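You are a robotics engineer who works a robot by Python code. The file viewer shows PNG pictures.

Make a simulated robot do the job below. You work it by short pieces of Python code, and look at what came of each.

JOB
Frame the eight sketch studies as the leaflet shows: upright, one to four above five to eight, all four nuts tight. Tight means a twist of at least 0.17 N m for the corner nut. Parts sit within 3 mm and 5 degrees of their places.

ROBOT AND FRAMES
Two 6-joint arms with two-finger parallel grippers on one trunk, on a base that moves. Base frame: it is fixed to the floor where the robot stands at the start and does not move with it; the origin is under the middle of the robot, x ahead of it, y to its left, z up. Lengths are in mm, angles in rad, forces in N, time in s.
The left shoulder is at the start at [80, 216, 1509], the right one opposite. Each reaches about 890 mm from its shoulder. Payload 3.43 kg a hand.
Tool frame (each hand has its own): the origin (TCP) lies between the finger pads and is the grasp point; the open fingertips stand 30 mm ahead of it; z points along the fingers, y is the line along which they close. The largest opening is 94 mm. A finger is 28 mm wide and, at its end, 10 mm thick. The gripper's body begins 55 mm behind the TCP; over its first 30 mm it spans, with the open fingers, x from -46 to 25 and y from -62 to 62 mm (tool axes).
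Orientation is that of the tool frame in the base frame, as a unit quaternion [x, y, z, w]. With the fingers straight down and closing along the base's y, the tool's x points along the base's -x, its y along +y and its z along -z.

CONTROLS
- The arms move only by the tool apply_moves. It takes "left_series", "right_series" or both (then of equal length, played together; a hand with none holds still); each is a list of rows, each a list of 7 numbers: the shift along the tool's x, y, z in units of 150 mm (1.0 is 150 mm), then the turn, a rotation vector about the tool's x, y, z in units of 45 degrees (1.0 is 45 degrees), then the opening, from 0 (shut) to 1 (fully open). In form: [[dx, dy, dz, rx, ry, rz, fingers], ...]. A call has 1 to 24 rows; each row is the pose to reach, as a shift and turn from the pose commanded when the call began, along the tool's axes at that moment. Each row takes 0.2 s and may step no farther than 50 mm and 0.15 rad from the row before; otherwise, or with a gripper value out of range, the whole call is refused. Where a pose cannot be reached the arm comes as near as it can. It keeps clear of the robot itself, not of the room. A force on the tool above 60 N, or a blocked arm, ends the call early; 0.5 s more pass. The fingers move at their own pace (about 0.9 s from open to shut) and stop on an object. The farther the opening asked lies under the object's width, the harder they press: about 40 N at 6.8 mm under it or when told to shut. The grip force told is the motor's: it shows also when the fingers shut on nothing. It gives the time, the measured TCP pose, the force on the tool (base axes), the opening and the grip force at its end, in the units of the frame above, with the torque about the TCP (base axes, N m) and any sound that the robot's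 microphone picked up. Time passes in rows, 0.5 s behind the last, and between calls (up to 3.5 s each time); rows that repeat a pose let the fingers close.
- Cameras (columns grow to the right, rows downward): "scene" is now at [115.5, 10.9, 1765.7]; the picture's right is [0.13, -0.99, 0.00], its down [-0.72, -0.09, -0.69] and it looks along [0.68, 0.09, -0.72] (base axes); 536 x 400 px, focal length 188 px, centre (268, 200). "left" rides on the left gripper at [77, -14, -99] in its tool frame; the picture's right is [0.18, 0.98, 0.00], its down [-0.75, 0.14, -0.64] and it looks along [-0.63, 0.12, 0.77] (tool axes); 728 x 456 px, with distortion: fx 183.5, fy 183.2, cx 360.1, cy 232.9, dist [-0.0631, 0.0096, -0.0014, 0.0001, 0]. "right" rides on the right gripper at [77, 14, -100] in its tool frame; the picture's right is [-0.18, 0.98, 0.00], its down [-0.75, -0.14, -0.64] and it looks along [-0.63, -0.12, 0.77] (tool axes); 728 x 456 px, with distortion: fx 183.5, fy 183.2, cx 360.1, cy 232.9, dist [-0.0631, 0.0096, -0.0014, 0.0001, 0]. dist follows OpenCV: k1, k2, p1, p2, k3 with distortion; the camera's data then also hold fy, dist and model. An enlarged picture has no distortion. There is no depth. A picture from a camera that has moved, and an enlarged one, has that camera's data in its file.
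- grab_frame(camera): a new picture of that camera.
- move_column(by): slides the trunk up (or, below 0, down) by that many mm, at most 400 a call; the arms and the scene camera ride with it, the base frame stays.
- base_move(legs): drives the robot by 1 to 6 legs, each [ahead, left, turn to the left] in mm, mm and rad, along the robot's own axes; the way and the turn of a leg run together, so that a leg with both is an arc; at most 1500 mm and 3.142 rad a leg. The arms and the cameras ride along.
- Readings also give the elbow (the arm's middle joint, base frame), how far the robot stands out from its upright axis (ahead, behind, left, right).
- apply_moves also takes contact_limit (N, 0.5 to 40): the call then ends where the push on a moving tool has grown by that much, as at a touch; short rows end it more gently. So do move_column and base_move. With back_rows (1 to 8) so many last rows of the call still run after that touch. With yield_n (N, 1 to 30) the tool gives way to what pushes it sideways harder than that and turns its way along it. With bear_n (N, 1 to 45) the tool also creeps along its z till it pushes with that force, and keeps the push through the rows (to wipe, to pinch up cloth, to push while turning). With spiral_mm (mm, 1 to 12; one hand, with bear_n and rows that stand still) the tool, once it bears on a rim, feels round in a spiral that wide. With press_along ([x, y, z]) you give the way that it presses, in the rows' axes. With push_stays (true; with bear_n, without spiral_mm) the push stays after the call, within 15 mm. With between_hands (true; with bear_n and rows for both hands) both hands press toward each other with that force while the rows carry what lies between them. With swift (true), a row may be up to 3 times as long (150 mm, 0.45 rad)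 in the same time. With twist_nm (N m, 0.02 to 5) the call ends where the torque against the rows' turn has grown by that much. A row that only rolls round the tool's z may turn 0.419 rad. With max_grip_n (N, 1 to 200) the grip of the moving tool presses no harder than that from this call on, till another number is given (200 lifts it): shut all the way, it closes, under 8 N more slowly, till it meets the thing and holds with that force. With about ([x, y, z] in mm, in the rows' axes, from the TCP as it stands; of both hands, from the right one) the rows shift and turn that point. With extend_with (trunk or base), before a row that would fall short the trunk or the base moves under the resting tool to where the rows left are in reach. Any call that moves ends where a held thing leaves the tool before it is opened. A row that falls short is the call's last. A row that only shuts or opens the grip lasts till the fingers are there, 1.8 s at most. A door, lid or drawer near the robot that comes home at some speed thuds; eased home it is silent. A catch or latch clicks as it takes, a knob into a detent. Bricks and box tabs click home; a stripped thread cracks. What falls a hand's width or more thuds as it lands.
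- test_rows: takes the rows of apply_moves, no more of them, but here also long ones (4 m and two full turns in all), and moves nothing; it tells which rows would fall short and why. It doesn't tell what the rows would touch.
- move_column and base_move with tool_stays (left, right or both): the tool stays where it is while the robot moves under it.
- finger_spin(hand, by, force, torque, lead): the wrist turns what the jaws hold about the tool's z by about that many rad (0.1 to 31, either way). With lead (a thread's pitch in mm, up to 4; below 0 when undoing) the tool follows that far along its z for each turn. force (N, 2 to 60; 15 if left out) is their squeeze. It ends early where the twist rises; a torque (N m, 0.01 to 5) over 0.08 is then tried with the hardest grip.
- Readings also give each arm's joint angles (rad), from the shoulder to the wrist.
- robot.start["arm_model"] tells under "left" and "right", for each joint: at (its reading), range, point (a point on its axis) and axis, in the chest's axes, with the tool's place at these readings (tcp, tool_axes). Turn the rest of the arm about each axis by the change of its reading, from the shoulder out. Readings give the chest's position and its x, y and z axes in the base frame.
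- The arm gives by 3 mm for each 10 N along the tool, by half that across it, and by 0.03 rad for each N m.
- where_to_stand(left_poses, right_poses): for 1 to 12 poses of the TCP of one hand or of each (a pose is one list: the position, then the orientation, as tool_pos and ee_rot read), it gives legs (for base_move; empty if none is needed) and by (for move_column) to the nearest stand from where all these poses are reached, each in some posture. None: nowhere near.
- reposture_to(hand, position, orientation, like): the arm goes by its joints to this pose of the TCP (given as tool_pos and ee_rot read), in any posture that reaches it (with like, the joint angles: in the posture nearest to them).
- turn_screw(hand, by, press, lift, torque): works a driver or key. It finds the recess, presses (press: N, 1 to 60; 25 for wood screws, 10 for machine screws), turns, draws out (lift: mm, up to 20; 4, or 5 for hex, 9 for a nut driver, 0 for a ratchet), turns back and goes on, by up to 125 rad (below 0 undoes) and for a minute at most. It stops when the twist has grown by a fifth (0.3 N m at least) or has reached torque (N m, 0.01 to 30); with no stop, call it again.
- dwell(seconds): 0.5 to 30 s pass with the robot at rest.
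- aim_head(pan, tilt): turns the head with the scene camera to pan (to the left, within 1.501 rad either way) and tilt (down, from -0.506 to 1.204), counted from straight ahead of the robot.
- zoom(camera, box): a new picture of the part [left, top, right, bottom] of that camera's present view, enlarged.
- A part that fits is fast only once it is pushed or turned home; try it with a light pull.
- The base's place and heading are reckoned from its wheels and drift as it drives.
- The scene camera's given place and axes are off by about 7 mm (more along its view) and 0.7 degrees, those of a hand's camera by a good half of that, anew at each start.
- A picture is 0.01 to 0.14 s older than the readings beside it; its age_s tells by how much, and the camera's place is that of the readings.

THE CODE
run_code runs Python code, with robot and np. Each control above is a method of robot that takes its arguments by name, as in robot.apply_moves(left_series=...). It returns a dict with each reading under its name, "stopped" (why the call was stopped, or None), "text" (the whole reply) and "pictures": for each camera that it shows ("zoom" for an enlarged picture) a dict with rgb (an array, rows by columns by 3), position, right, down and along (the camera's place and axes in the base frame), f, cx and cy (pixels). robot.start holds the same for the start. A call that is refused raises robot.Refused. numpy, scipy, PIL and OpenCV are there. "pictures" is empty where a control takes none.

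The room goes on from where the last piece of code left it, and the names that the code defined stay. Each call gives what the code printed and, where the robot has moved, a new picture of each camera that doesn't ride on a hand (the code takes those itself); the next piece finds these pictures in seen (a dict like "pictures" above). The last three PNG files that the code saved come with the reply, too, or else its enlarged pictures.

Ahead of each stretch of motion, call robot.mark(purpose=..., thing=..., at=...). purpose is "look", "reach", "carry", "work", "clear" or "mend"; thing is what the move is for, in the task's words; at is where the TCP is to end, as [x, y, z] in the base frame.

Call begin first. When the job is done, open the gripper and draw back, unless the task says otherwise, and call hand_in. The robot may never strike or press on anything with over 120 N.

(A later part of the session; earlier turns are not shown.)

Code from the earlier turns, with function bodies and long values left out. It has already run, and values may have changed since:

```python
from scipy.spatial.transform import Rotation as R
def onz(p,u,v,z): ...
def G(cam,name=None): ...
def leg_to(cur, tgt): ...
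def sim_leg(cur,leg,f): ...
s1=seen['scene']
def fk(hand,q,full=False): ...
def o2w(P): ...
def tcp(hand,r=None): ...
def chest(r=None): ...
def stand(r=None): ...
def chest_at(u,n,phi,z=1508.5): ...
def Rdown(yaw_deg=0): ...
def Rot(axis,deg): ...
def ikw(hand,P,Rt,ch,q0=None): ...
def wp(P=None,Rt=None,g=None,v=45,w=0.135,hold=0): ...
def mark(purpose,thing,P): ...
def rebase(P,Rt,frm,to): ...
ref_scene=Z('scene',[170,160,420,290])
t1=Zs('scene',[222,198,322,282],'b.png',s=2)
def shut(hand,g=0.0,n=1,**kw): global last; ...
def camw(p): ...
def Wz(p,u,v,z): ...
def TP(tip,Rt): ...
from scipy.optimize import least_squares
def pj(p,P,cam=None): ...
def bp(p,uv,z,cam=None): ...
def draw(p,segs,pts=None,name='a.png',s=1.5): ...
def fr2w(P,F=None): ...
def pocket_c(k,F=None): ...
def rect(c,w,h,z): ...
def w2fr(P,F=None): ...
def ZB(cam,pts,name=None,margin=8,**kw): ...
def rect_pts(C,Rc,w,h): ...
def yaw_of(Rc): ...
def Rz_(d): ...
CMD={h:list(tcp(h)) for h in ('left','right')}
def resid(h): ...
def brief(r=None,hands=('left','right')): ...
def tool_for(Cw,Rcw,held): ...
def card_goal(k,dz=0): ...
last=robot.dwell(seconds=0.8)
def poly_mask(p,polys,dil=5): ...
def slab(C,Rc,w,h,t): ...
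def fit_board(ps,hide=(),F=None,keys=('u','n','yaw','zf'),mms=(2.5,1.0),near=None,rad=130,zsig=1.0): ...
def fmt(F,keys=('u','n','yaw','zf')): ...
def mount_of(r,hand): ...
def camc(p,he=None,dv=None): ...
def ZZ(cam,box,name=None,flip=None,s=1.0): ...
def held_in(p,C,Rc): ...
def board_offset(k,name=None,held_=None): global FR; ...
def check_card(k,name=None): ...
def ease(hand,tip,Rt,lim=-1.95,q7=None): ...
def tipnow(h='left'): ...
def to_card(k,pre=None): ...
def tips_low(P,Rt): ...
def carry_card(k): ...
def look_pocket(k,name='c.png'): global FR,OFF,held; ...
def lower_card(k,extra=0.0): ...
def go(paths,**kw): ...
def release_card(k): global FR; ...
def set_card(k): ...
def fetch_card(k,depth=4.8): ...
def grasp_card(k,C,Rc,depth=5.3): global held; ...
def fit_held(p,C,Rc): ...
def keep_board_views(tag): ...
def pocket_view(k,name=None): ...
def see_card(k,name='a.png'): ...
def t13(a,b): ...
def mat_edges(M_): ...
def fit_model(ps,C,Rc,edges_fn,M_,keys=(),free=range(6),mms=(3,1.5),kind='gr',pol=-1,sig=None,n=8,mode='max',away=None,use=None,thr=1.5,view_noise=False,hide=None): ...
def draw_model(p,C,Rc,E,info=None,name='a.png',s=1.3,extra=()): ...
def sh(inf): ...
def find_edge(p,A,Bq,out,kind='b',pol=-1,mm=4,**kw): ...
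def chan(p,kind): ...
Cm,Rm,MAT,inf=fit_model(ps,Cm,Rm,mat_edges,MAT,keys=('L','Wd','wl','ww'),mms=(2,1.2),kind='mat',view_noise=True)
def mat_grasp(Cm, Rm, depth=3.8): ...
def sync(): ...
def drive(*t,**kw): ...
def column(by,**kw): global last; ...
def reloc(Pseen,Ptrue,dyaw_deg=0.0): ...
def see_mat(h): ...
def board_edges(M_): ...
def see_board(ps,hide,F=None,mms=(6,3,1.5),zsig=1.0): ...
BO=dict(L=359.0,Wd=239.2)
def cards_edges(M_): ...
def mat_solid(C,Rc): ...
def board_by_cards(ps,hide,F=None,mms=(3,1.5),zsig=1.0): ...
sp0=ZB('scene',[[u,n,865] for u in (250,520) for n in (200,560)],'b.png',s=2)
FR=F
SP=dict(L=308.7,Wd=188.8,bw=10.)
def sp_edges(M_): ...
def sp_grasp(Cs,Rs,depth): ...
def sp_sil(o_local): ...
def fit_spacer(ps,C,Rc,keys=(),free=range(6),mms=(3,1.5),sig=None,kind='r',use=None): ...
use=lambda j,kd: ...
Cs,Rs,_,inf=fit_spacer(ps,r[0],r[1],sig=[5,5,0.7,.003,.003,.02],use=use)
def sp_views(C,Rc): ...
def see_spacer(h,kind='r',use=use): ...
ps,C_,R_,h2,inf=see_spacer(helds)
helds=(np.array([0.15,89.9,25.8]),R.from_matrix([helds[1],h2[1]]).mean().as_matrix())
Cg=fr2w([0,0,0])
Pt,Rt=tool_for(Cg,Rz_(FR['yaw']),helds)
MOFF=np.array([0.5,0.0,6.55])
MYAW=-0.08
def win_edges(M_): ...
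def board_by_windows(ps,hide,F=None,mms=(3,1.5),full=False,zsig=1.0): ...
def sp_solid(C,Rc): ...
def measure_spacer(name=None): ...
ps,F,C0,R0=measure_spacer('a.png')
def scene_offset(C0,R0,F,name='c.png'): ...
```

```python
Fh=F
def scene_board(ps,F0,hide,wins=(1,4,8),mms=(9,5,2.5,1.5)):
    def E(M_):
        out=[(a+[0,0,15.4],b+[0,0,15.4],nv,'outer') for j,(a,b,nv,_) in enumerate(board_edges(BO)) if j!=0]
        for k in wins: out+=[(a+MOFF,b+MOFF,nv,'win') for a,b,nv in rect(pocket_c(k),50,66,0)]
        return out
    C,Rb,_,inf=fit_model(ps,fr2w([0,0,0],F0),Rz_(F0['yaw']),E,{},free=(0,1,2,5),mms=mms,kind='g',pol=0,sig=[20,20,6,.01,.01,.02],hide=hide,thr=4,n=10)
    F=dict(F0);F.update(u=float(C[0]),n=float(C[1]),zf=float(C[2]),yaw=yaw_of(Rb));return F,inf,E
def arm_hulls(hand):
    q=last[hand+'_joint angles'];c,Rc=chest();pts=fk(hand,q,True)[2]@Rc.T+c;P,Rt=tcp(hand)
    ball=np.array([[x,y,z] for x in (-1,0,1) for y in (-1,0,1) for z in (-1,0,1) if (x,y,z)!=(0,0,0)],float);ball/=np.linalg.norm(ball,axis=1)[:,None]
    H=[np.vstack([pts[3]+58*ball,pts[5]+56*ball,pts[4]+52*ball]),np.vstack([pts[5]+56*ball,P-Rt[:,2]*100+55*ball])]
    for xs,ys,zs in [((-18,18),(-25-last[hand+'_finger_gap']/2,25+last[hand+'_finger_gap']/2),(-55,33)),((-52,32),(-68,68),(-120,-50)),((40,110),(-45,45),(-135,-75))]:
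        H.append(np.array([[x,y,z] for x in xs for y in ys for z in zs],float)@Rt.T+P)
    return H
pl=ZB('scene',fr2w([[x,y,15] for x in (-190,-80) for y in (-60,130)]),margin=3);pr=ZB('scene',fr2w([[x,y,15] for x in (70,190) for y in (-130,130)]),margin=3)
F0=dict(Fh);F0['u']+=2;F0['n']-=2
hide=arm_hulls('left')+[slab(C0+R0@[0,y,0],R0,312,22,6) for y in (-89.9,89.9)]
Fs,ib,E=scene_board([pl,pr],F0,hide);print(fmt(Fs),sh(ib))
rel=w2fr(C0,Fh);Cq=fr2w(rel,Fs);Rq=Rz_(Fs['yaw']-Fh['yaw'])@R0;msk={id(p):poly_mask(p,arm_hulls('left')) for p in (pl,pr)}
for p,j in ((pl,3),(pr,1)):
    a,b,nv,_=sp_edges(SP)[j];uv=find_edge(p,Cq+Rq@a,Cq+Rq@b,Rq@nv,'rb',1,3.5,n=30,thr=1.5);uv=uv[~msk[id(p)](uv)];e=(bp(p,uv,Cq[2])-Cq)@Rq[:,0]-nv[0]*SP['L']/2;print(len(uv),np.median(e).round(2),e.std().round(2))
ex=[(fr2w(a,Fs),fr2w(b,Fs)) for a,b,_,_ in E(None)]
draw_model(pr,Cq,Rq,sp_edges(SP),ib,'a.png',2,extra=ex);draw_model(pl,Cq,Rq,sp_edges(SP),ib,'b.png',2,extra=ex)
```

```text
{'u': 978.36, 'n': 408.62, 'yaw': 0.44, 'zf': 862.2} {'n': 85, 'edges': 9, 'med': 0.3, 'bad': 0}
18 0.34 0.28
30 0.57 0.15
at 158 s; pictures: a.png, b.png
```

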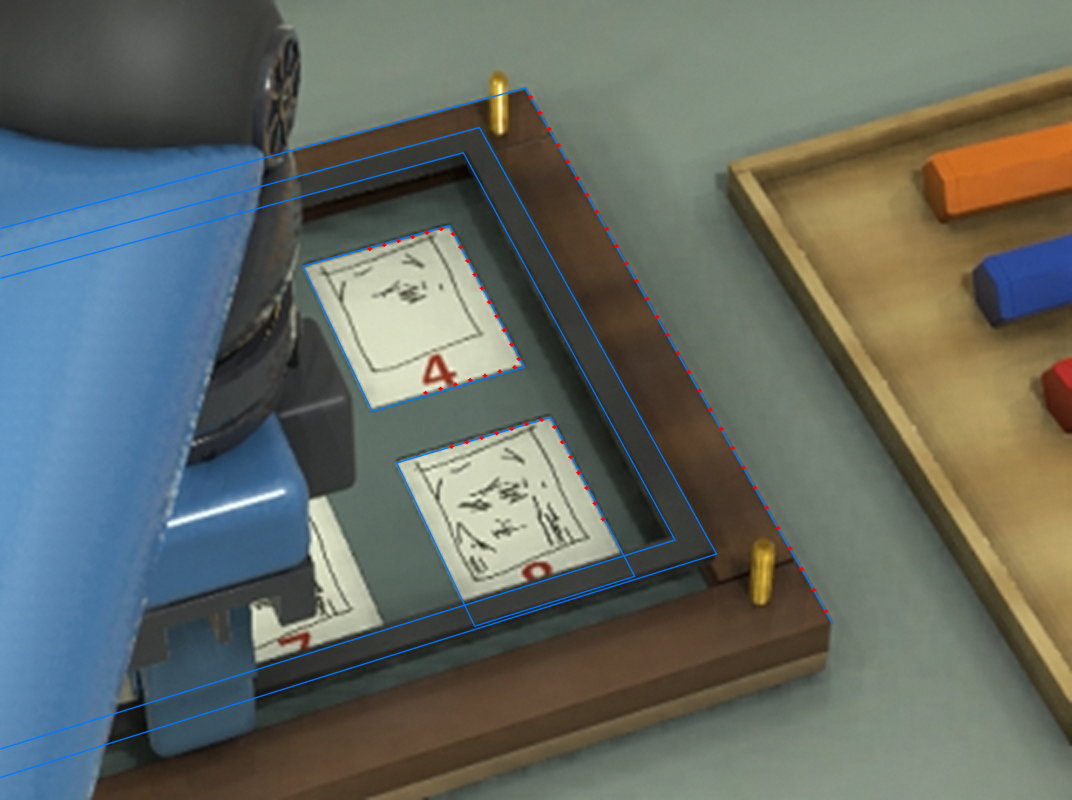

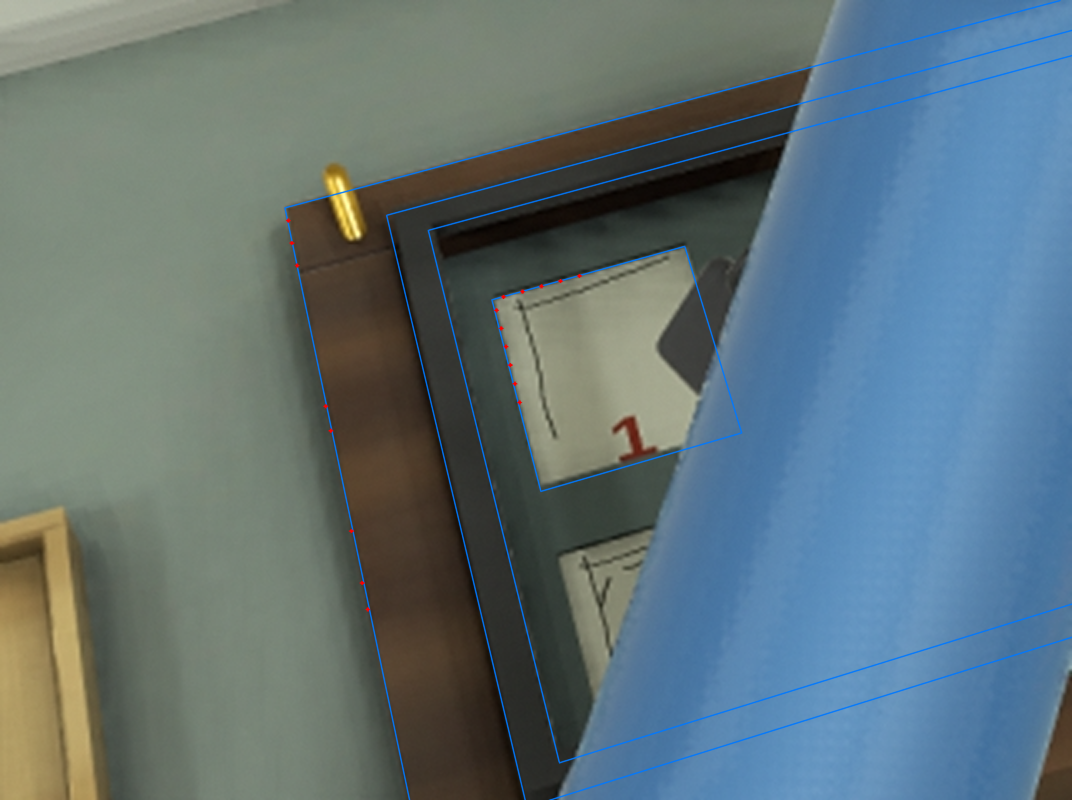

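```python
FR=Fh;helds=(helds[0]+[-0.4,0,0],helds[1])
Pc,Rc_=CMD['left'];tip=Pc+30*Rc_[:,2];Rn=Rot([1,0,0],-1.2)@Rz_(-0.08)@Rc_
go({'left':[wp(TP(tip+[-0.4,-1.1,-2.5],Rn)+[0,0,0],Rz_(-0.08)@Rc_ ,v=3),wp(TP(tip+[-0.4,-1.1,-7.6],Rn),Rn,v=3,w=0.012)]},blend=1,contact_limit=4)
ps,F,C0,R0=measure_spacer('a.png')
scs=ZB('scene',fr2w([[x,y,15] for x in (-185,185) for y in (-125,125)]),'c.png',s=2)
```

```text
left P [979.4 328.2 906.3] z [-0.01 -0.02 -1.  ] x [-1.     0.001  0.01 ] F [-0.5  0.5  0.2] T [-0.02 -0.03  0.  ] gap 7.7 grip 39.9
  t 158.6 stand [ 828.072 -301.149   -0.495] chest z 1350.2  
  resid left [-0.2  1.  -1.4] [0.003 0.003 0.005] 4 rows
board {'u': 979.65, 'n': 417.05, 'yaw': -0.33, 'zf': 860.86} {'n': 273, 'edges': 31, 'med': 0.18, 'bad': 0, 'pose': (array([980.15 , 417.048, 867.407]), array([[ 1.   ,  0.007,  0.   ],
       [-0.007,  1.   ,  0.   ],
       [ 0.   ,  0.   ,  1.   ]]))}
 spacer by grip [-0.27 -0.15 18.17] 0.1 [0.003 0.018 1.   ]
at 159 s; pictures: scene, a.png, b.png, c.png
```

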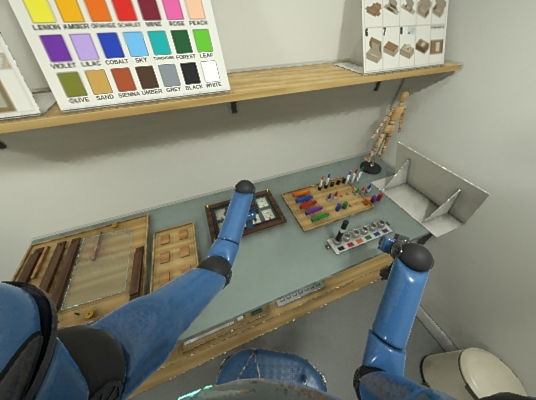

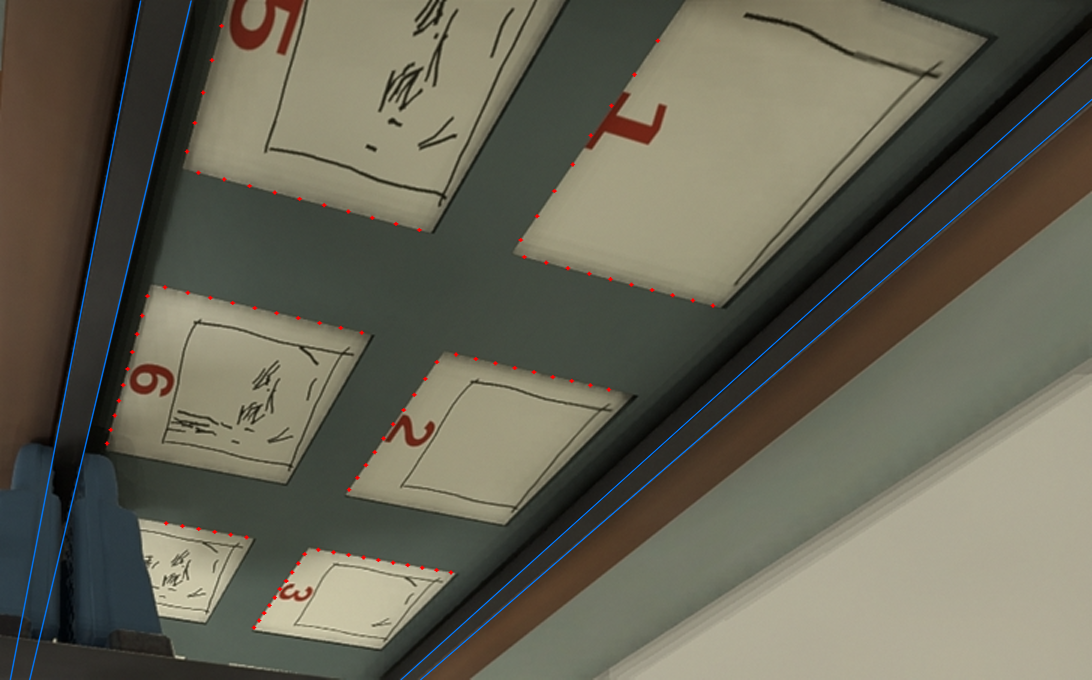

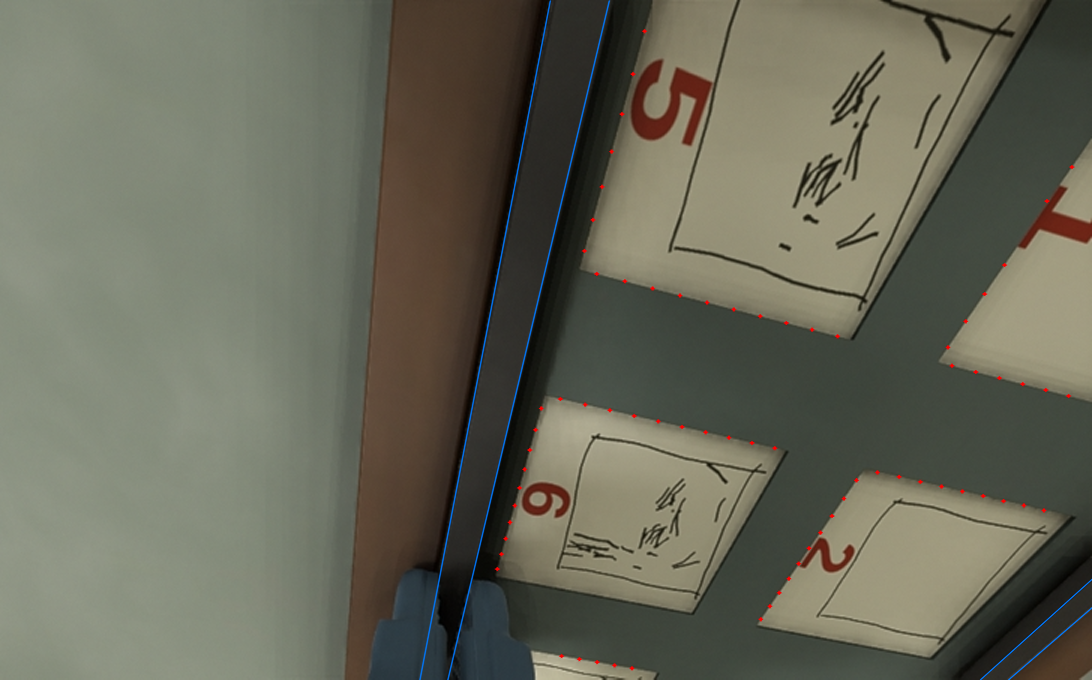

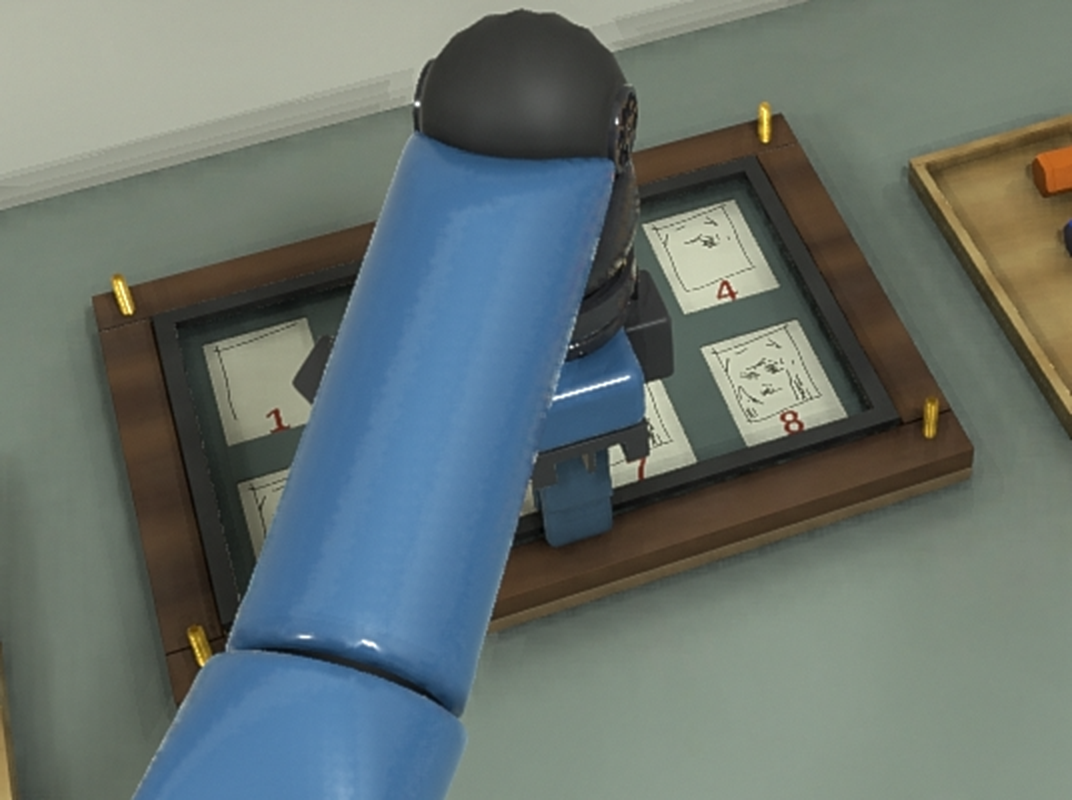

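```python
FR=F
mark('clear','the spacer',CMD['left'][0]+[0,0,50])
shut('left',0.2)
Cq=fr2w([0,0,11.6]);Rq=Rz_(FR['yaw'])
ps=[ZB('left',rect_pts(Cq+Rq@[-40,0,0],Rq,200,230)),ZB('left',rect_pts(Cq+Rq@[-40,70,0],Rq,170,70))]
draw_model(ps[0],Cq,Rq,sp_edges(SP),None,'a.png',1.5)
pl=ZB('scene',fr2w([[x,y,15] for x in (-190,-80) for y in (-130,130)]),margin=3);pr=ZB('scene',fr2w([[x,y,15] for x in (70,190) for y in (-130,130)]),margin=3)
draw(pr,[],None,'b.png',2);draw(pl,[],None,'c.png',2)
```

```text
left P [979.8 328.3 906.8] z [-0.01 -0.02 -1.  ] x [-1.     0.001  0.01 ] F [ 0.  -0.3 -0.4] T [ 0.02  0.   -0.01] gap 18.7 grip 0.0
  t 159.4 stand [ 828.072 -301.149   -0.495] chest z 1350.2
at 159 s; pictures: scene, a.png, b.png, c.png
```

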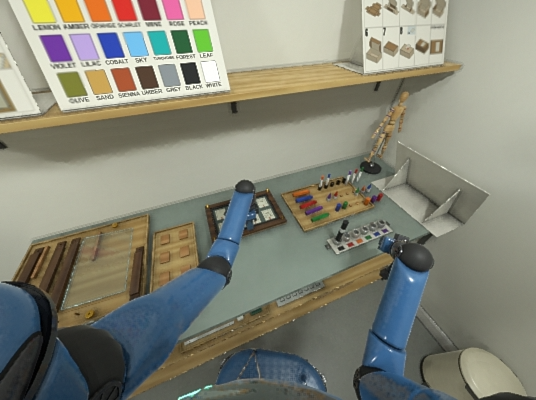

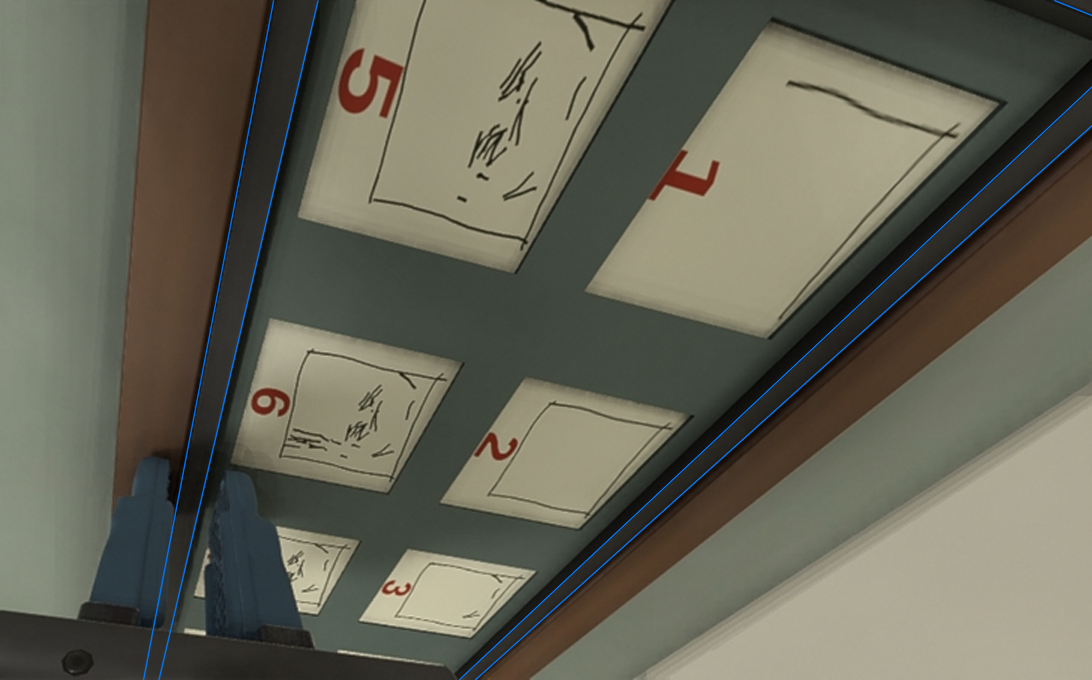

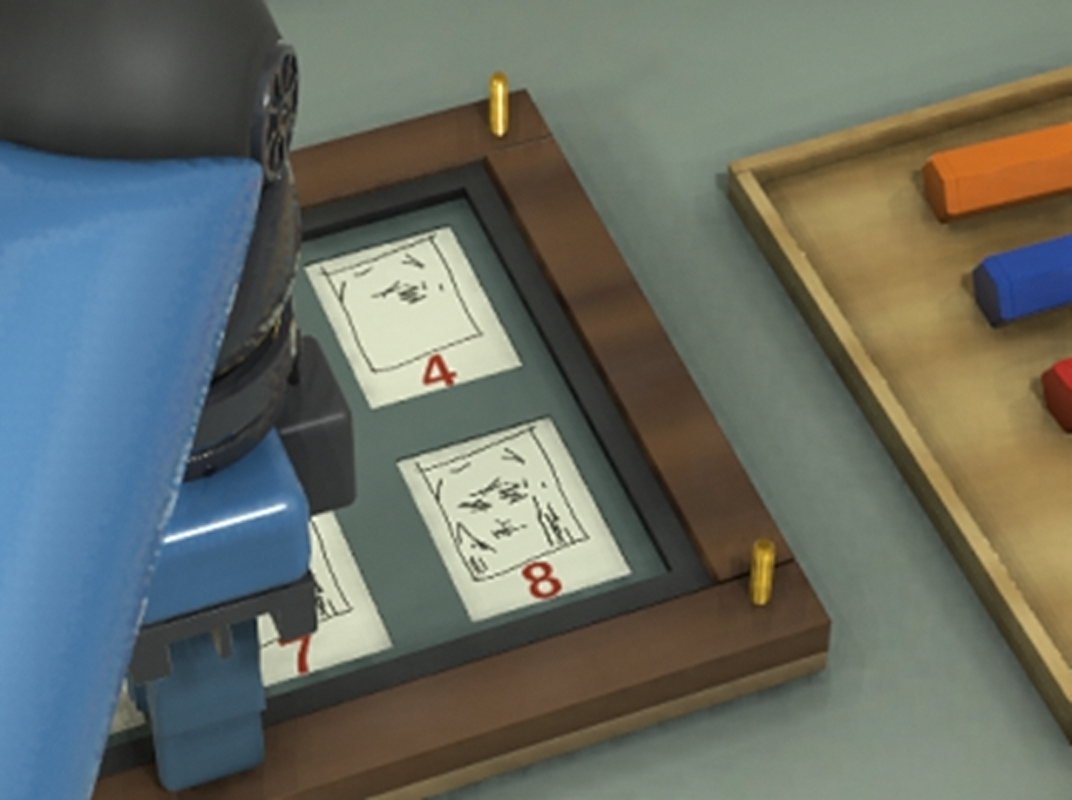

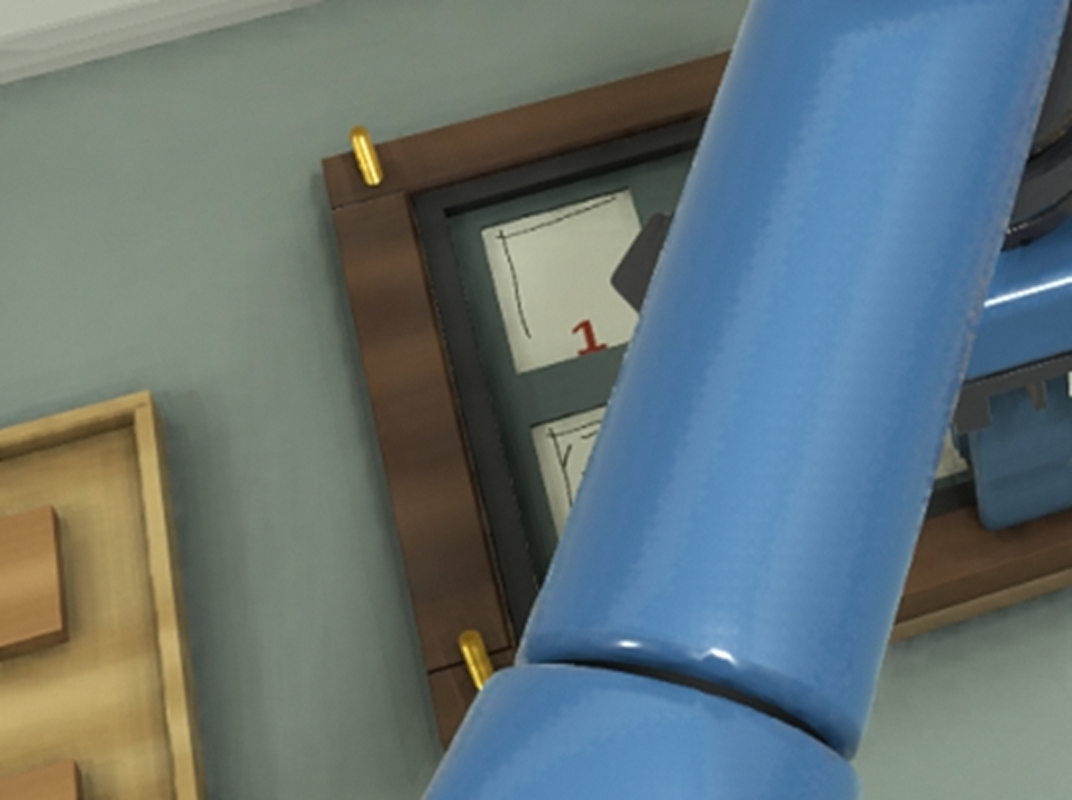

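```python
def sweep(targets,hands=True):
    c=stand();c=np.array([c[0],c[1],c[2]+np.pi/2]);c0=c.copy();rel={h:Rz_(-np.degrees(c[2]))@(CMD[h][0]-[c[0],c[1],0]) for h in CMD}
    out=np.array([[250,0],[250,200],[190,330],[100,352],[-150,352],[-330,250],[-395,0],[-330,-250],[-150,-352],[100,-352],[190,-330],[250,-200]],float)
    for u,n,ph in targets:
        t=np.array([u,n,np.radians(ph)+np.pi/2]);leg=leg_to(c,t);print('leg',np.round(leg,2))
        for f in np.linspace(0,1,9)[1:]:
            q=sim_leg(c,leg,f);Rq=Rz_(np.degrees(q[2]));o=out@Rq[:2,:2].T+q[:2]
            oo=np.vstack([o+(np.roll(o,-1,0)-o)*s for s in np.linspace(0,1,6)])
            d=np.hypot(np.maximum(30-oo[:,0],0),np.maximum(10-oo[:,1],0)).min()
            print('  ',q[:2].round(),round(np.degrees(q[2])-90),'bench',round(d),'wall',round(635-o[:,1].max()),'umin',round(o[:,0].min()),'nmin',round(o[:,1].min()),{h:(Rq@rel[h]+[q[0],q[1],0]).round().tolist() for h in rel})
        c=t
sweep([(250,-480,-58),(-300,-400,-90)])
print(Wz(ref_scene,0,0,0), o2w(onz(s1,88,218,0)),o2w(onz(s1,0,303,0)),o2w(onz(s1,170,225,0)))
```

```text
leg [-531.88  302.57   -0.52]
   [ 762. -340.] -32 bench 13 wall 638 umin 375 nmin -752 {'left': [954.0, 278.0, 907.0], 'right': [1362.0, -100.0, 998.0]}
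   [ 693. -374.] -36 bench 37 wall 662 umin 298 nmin -788 {'left': [925.0, 230.0, 907.0], 'right': [1308.0, -173.0, 998.0]}
   [ 623. -403.] -39 bench 57 wall 682 umin 220 nmin -817 {'left': [893.0, 184.0, 907.0], 'right': [1249.0, -243.0, 998.0]}
   [ 551. -428.] -43 bench 74 wall 699 umin 143 nmin -840 {'left': [858.0, 141.0, 907.0], 'right': [1186.0, -308.0, 998.0]}
   [ 477. -448.] -47 bench 88 wall 713 umin 65 nmin -856 {'left': [820.0, 100.0, 907.0], 'right': [1119.0, -370.0, 998.0]}
   [ 402. -464.] -51 bench 98 wall 723 umin -12 nmin -866 {'left': [780.0, 61.0, 907.0], 'right': [1048.0, -427.0, 998.0]}
   [ 326. -474.] -54 bench 106 wall 731 umin -88 nmin -870 {'left': [737.0, 25.0, 907.0], 'right': [973.0, -479.0, 998.0]}
   [ 250. -480.] -58 bench 109 wall 734 umin -162 nmin -867 {'left': [693.0, -9.0, 907.0], 'right': [895.0, -527.0, 998.0]}
leg [-513.29  231.5    -0.56]
   [ 180. -487.] -62 bench 116 wall 741 umin -229 nmin -868 {'left': [654.0, -48.0, 907.0], 'right': [820.0, -579.0, 998.0]}
   [ 110. -489.] -66 bench 120 wall 745 umin -294 nmin -872 {'left': [614.0, -84.0, 907.0], 'right': [742.0, -625.0, 999.0]}
   [  39. -486.] -70 bench 121 wall 746 umin -356 nmin -868 {'left': [570.0, -117.0, 907.0], 'right': [660.0, -666.0, 998.0]}
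   [ -31. -479.] -74 bench 119 wall 744 umin -417 nmin -858 {'left': [525.0, -147.0, 907.0], 'right': [576.0, -701.0, 999.0]}
   [-100. -466.] -78 bench 115 wall 736 umin -486 nmin -842 {'left': [477.0, -174.0, 907.0], 'right': [490.0, -731.0, 998.0]}
   [-168. -449.] -82 bench 119 wall 721 umin -559 nmin -818 {'left': [428.0, -198.0, 907.0], 'right': [402.0, -754.0, 998.0]}
   [-235. -427.] -86 bench 136 wall 704 umin -629 nmin -788 {'left': [377.0, -218.0, 907.0], 'right': [313.0, -771.0, 998.0]}
   [-300. -400.] -90 bench 161 wall 683 umin -695 nmin -752 {'left': [325.0, -235.0, 907.0], 'right': [222.0, -781.0, 998.0]}
[-1742.452  2815.51      0.   ] [-1673.872   661.642     0.   ] [-1708.675  -266.099     0.   ] [-657.32   681.839    0.   ]
at 159 s; pictures: none, as the robot has not moved
```

```python
GL=dict(L=308.7,Wd=188.8,t=3.0)
Rgl=Rs.copy();Cgl=Cs+Rs@[-1.5,6,-5.0]    # top face; x along +n, y along -u
LEAN=11.
def gl_hand(hand,C,Rc,gap,clear,delta=3.2,flipcam=False):
    """tool pose whose outer pad is `clear` mm outside the short edge, its tip delta below the underside"""
    s=1 if hand=='left' else -1           # left hand at the plate's +x end
    z=-Rc[:,2];x=Rc[:,1];y=np.cross(z,x);Rg=np.array([x,y,z]).T     # camera toward the plate's +y (toward the robot)
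    Rg=Rot(Rc[:,1],s*LEAN)@Rg
    so=np.sign(Rg[:,1]@Rc[:,0])*s
    contact=C+Rc@[s*(GL['L']/2+clear),0,-GL['t']]
    return contact-Rg@[0,so*gap/2,30-delta],Rg
S5=np.array([-255,245,-np.pi/2])
for h in ('left','right'):
    P,Rt=gl_hand(h,Cgl,Rgl,90,6);print(h,P,Rt[:,2],Rt[:,0])
    for dz in (0,55):
        q,e,pts=ikw(h,P+[0,0,dz],Rt,chest_at(*S5,1350),[0,0.6,0,1.2,0,-1.8,0]);print('   ',round(e,1),q.round(2),pts[3].round(),pts[5].round())
P,Rt=gl_hand('left',Cgl,Rgl,90,6);Pb,Rb=rebase(P+[0,0,58],Rt,stand(),S5);print(Pb)
mark('reach','the glazing',P)
go({'left':[wp(CMD['left'][0]+[0,0,42],None,v=28),wp(Pb,Rb,90/94)]})
drive((250,-480,-58),(-310,-400,-90))
```

```text
left [365.875 502.496 901.277] [-0.103 -0.193 -0.976] [-0.994 -0.003  0.106]
    0.0 [ 0.14  0.65  0.    1.09  0.19 -1.87 -0.09] [  71.  496. 1084.] [ 387.  542. 1101.]
    3.5 [ 0.14  0.67  0.    1.22  0.2  -2.01 -0.06] [  77.  497. 1090.] [ 387.  542. 1156.]
right [366.736 259.917 901.832] [-0.105  0.188 -0.977] [-0.994 -0.003  0.106]
    0.0 [-0.33  0.76  0.    0.9   0.22 -1.69  0.36] [  86.  118. 1112.] [ 388.  221. 1102.]
    0.0 [-0.33  0.77  0.    1.05  0.22 -1.85  0.39] [  88.  119. 1115.] [ 388.  221. 1157.]
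[896.268 367.536 959.277]
left 12 rows; ik err 2.9 end q [ 0.15  0.69  0.    1.2   0.2  -2.01 -0.06] min q6 -2.01 min q4 1.2 q7 -1.0 -0.06 elbow low [ 808.   67. 1076.]
Traceback (most recent call last):
  File "code102", line 19, in <module>
    go({'left':[wp(CMD['left'][0]+[0,0,42],None,v=28),wp(Pb,Rb,90/94)]})
    ~~^^^^^^^^^^^^^^^^^^^^^^^^^^^^^^^^^^^^^^^^^^^^^^^^^^^^^^^^^^^^^^^^^^
  File "code66", line 3, in go
    r=_go(paths,**kw)
  File "code63", line 16, in go
    check(pl);raise RuntimeError('path not reachable')
              ^^^^^^^^^^^^^^^^^^^^^^^^^^^^^^^^^^^^^^^^
RuntimeError: path not reachable
at 159 s; pictures: none, as the robot has not moved
```

```python
Rlev=Rz_(90);Chov=Cgl+[8,0,62]
P,Rt=gl_hand('left',Chov,Rlev,90,6);Pb,Rb=rebase(P,Rt,stand(),S5);print(Pb)
go({'left':[wp(CMD['left'][0]+[0,0,42],None,v=28),wp(Pb,Rb,90/94)]})
drive((250,-480,-58),(-310,-400,-90))
```

```text
[898.74  371.943 963.734]
left P [899.  372.8 964.7] z [ 0.171 -0.089 -0.981] x [-0.476 -0.88  -0.003] F [ 0.   0.9 -0.2] T [-0.    0.02  0.  ] gap 89.9 grip 0.1
  t 162.8 stand [ 828.072 -301.149   -0.495] chest z 1350.2  
  resid left [0.3 0.8 1. ] [ 0.002 -0.004 -0.001] 12 rows
left P [ 286.5 -142.9  964. ] z [ 0.007 -0.193 -0.981] x [-1.    -0.028 -0.001] F [-0.4  0.2 -0.3] T [ 0.02 -0.01  0.03] gap 89.9 grip 0.2
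right P [ 202.9 -783.5  999.4] z [ 0.647 -0.214 -0.732] x [-0.693  0.234 -0.682] F [-0.6  0.   0.3] T [ 0.01 -0.01  0.01] gap 37.0 grip 0.0
  t 169.9 stand [-329.297 -417.31    -1.542] chest z 1350.5
at 170 s; pictures: scene
```

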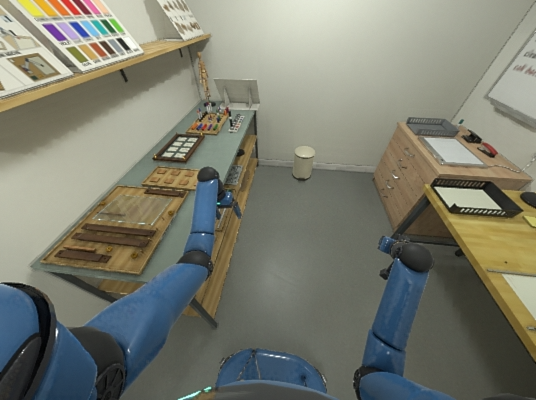

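```python
obsS=[]
for uv,loc in [((424,184),(154.35,94.4)),((761,115),(154.35,-94.4)),((268,672),(-154.35,94.4)),((440,194),(145.35,85.4)),((742,131),(145.35,-85.4)),((303,645),(-145.35,85.4)),((693,531),(-145.35,-85.4))]:
    obsS.append((sp0,(np.array(uv)+.5)/2-.5,Cs+Rs@[*loc,0]))
for x in (-170,0,170):
    for y in (-110,110): obsS.append((pr,pj(pr,fr2w([x,y,10],Fs)),fr2w([x,y,10],Fh)))
def sc_cam(p,hs):
    o,M=camw(p);return o+M@hs[:3],M@R.from_rotvec(hs[3:]).as_matrix()
f=lambda x:np.r_[np.concatenate([(pj(p,P,sc_cam(p,x*[1,1,1,.01,.01,.01]))-uv)/0.8 for p,uv,P in obsS]),x/[4,4,7,.8,.8,.8]]
s=least_squares(f,np.zeros(6));HS=s.x*[1,1,1,.01,.01,.01];print(HS,np.abs(s.fun[:-6]).max()*0.8)
_camc=camc
def camc(p,he=None,dv=None):
    if p.get('cam')=='scene':
        o,M=sc_cam(p,HS)
        if dv is not None: o=o+dv[:3];M=R.from_rotvec(dv[3:]).as_matrix()@M
        return o,M
    return _camc(p,he,dv)
t1['cam']='scene'
k1=ZZ('scene',[25,160,205,290]);k2=ZZ('scene',[140,120,220,180])
gle=lambda M_:[(a,b,nv,'o') for a,b,nv in rect(np.zeros(3),GL['L'],GL['Wd'],0)]
draw_model(k1,Cgl,Rgl,gle(0),None,'a.png',2.2);draw_model(k2,fr2w([0,0,15]),Rz_(FR['yaw']),board_edges(BO),None,'b.png',2)
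```

```text
[-5.993 -4.886  1.51  -0.001  0.006  0.005] 3.1163285809381023
at 170 s; pictures: a.png, b.png
```

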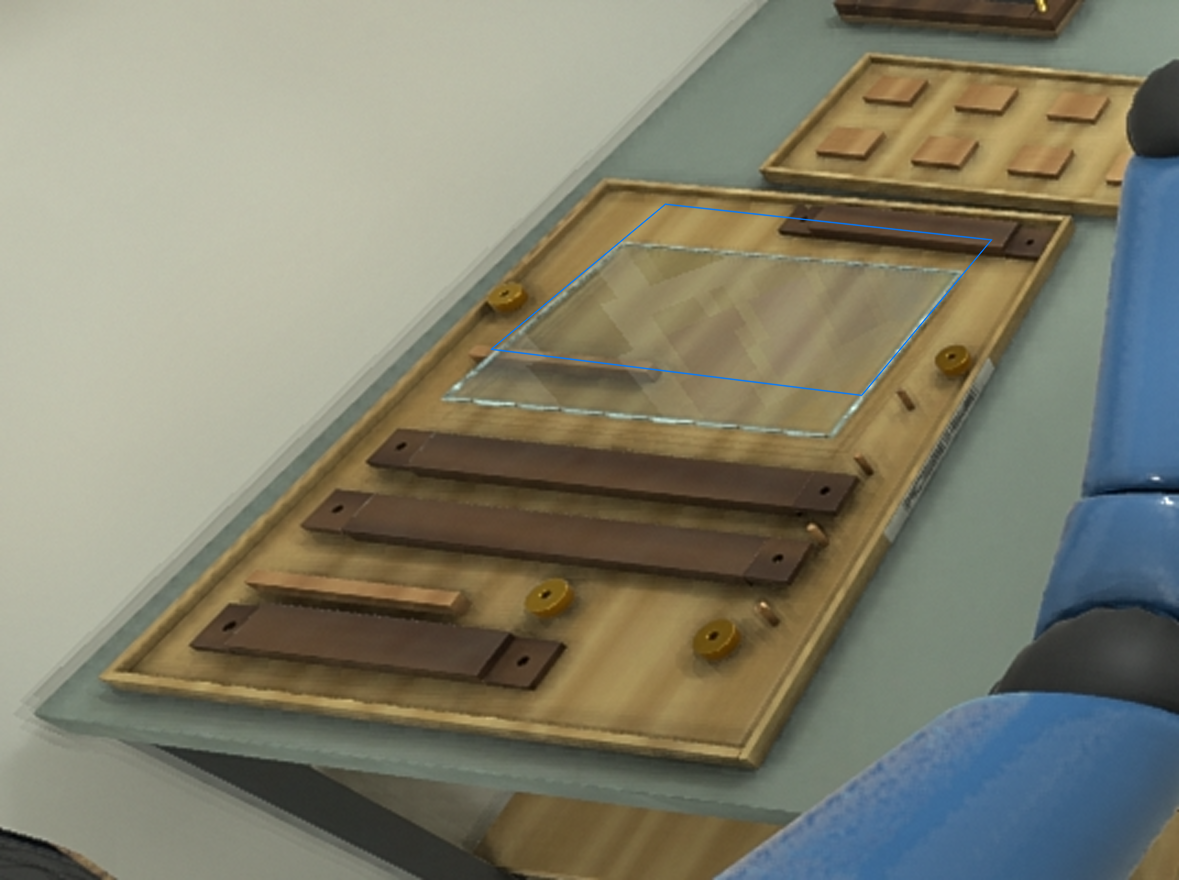

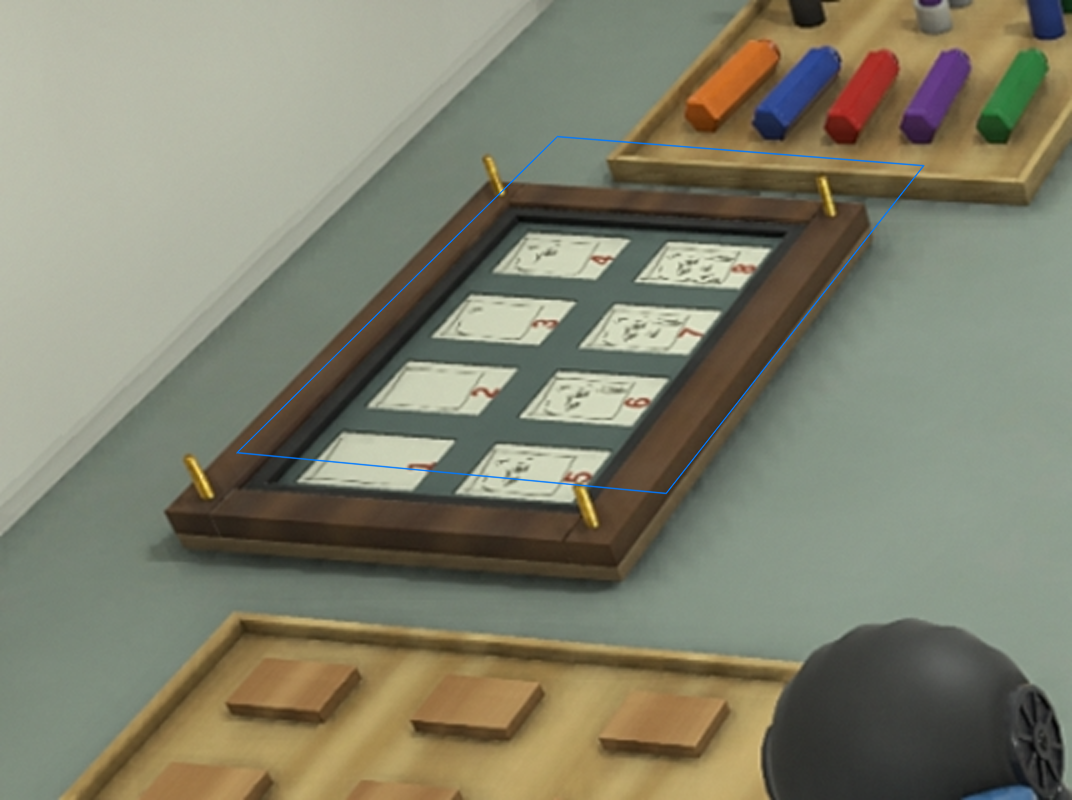

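```python
def reloc_pts(obs):
    S=np.array([bp(p,(np.array(uv)+.5)/s-.5,P[2]) for p,uv,s,P in obs])[:,:2];T=np.array([o[3] for o in obs])[:,:2]
    a=S-S.mean(0);b=T-T.mean(0);ang=np.degrees(np.arctan2((a[:,0]*b[:,1]-a[:,1]*b[:,0]).sum(),(a*b).sum()))
    print('shift',(T.mean(0)-S.mean(0)).round(1),'turn',round(ang,2),'resid',np.linalg.norm(a@Rz_(ang)[:2,:2].T-b,axis=1).round(1))
    reloc(S.mean(0),T.mean(0),ang);print('stand',stand(),np.degrees(stand()[2]))
gc=lambda sx,sy:Cgl+Rgl@[sx*154.35,sy*94.4,0]
bc=lambda sx,sy:fr2w([sx*179.5,sy*119.6,15.4])
reloc_pts([(k1,(443,399),2.2,gc(1,1)),(k1,(623,243),2.2,gc(1,-1)),(k1,(962,273),2.2,gc(-1,-1)),(k1,(831,434),2.2,gc(-1,1)),(k2,(165,512),2,bc(-1,1)),(k2,(611,547),2,bc(-1,-1)),(k2,(865,205),2,bc(1,-1)),(k2,(497,181),2,bc(1,1))])
k3=ZZ('scene',[20,230,340,400],'a.png',s=2)
k1=ZZ('scene',[25,160,205,290])
for nm,uv,z in [('bench FL',(34,713),850),('tray FL',(101,678),862),('tray NL',(753,757),862),('nutA',(548,595),866),('nutB',(715,635),866),('nutN',(953,356),866),('nutF',(505,293),866),('sL far',(230,625),860),('sL near',(522,660),860),('l1 far',(338,509),866),('l1 near',(778,558),866),('l2 far',(401,446),866),('l2 near',(825,491),866),('sR far',(803,218),860),('sR near',(1028,241),860)]:
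    print(nm,bp(k1,(np.array(uv)+.5)/2.2-.5,z).round(1))
```

```text
shift [50.  -5.4] turn -0.95 resid [ 2.9  2.   6.4 10.8  5.2  2.3  6.   9.9]
stand [-292.821 -406.834   -1.558] -89.28645267591382
bench FL [ 26.7 635.1 850. ]
tray FL [ 49.4 599.6 862. ]
tray NL [ 58.3 157.  862. ]
nutA [139.7 354.9 866. ]
nutB [128.1 226.6 866. ]
nutN [372.1 188.5 866. ]
nutF [385.8 585.7 866. ]
sL far [ 93.9 553.3 860. ]
sL near [ 97.5 344.4 860. ]
l1 far [181.1 549.4 866. ]
l1 near [186.5 219.2 866. ]
l2 far [236.  548.5 866. ]
l2 near [241.5 217.8 866. ]
sR far [507.4 400.6 860. ]
sR near [507.  192.1 860. ]
at 170 s; pictures: a.png
```

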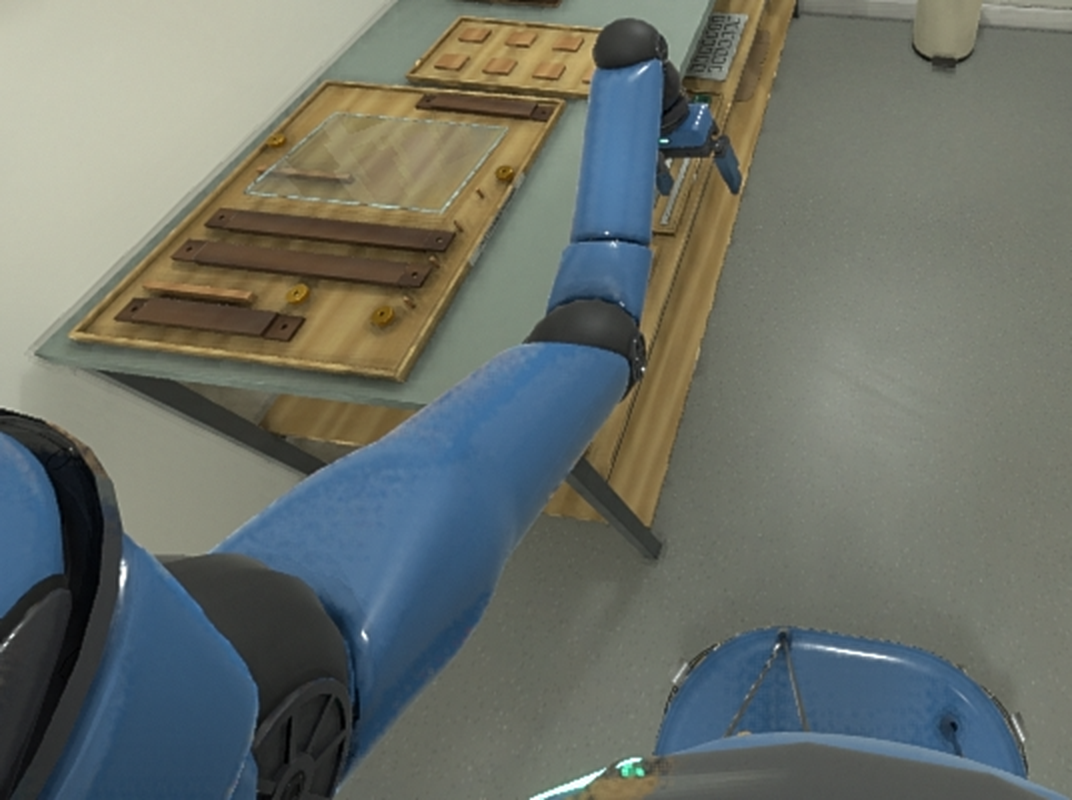

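```python
print('foot',bp(k3,(np.array((657,558))+.5)/2-.5,0),'shelf',bp(k3,(np.array((545,512))+.5)/2-.5,120),'base',bp(k3,(np.array((860,634))+.5)/2-.5,120))
S5=np.array([-258,228,-np.pi/2]);path={}
for h in ('left','right'):
    P,Rt=gl_hand(h,Chov,Rlev,90,6);Pb,Rb=rebase(P,Rt,stand(),S5);path[h]=[wp(Pb,Rb,90/94)];print(h,Pb)
path.pop('left')
mark('reach','the glazing',gl_hand('right',Cgl,Rgl,90,6)[0])
go(path)
sweep([(S5[0],S5[1],-90)])
```

```text
foot [38.864 12.886  0.   ] shelf [ 68.685 238.114 120.   ] base [ -40.751 -428.133  120.   ]
left [ 332.641 -124.611  963.734]
right [ 335.661 -367.173  963.734]
right P [ 337.1 -368.   961.8] z [-0.003  0.193 -0.981] x [-1.    -0.009  0.002] F [-0.7  0.9  0.8] T [-0.01  0.01 -0.02] gap 93.0 grip 0.1
  t 173.2 stand [-292.765 -406.917   -1.558] chest z 1350.2  
  resid right [ 1.5 -0.8 -1.9] [ 0.002  0.002 -0.004] 12 rows
leg [ 38.72 634.69  -0.01]
   [-289. -328.] -89 bench 122 wall 609 umin -684 nmin -681 {'left': [332.0, -64.0, 964.0], 'right': [340.0, -289.0, 963.0]}
   [-285. -248.] -89 bench 84 wall 530 umin -680 nmin -602 {'left': [336.0, 14.0, 964.0], 'right': [344.0, -211.0, 963.0]}
   [-281. -169.] -90 bench 62 wall 451 umin -676 nmin -522 {'left': [341.0, 93.0, 964.0], 'right': [348.0, -132.0, 963.0]}
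   [-276.  -89.] -90 bench 57 wall 372 umin -671 nmin -442 {'left': [345.0, 171.0, 964.0], 'right': [353.0, -54.0, 963.0]}
   [-272.  -10.] -90 bench 52 wall 293 umin -667 nmin -363 {'left': [350.0, 249.0, 964.0], 'right': [357.0, 25.0, 963.0]}
   [-267.   69.] -90 bench 47 wall 213 umin -662 nmin -283 {'left': [355.0, 328.0, 964.0], 'right': [362.0, 103.0, 963.0]}
   [-263.  149.] -90 bench 43 wall 134 umin -658 nmin -204 {'left': [360.0, 406.0, 964.0], 'right': [367.0, 181.0, 963.0]}
   [-258.  228.] -90 bench 38 wall 55 umin -653 nmin -124 {'left': [365.0, 485.0, 964.0], 'right': [371.0, 260.0, 963.0]}
at 173 s; pictures: scene
```

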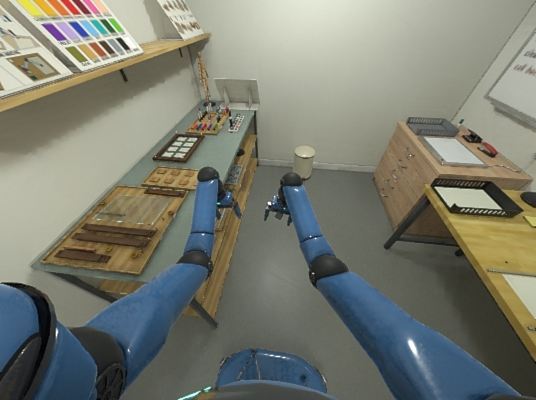

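```python
drive((S5[0],S5[1],-90))
gL=ZB('left',rect_pts(Cgl,Rgl,420,260),'a.png',s=1.6);gR=ZB('right',rect_pts(Cgl,Rgl,420,260),'b.png',s=1.6)
draw_model(gL,Cgl,Rgl,gle(0),None,'a.png',1.6);draw_model(gR,Cgl,Rgl,gle(0),None,'b.png',1.6)
```

```text
left P [367.5 488.8 963.9] z [ 0.002 -0.193 -0.981] x [-1.     0.002 -0.003] F [-0.5  0.2  0.2] T [-0.01 -0.03 -0.02] gap 89.9 grip 0.0
right P [371.  263.2 963. ] z [ 0.     0.191 -0.982] x [-1.     0.004  0.   ] F [ 0.4  0.4 -0.7] T [-0.01  0.    0.01] gap 89.9 grip 0.0
  t 177.4 stand [-257.544  228.811   -1.569] chest z 1350.6
at 177 s; pictures: scene, a.png, b.png
```

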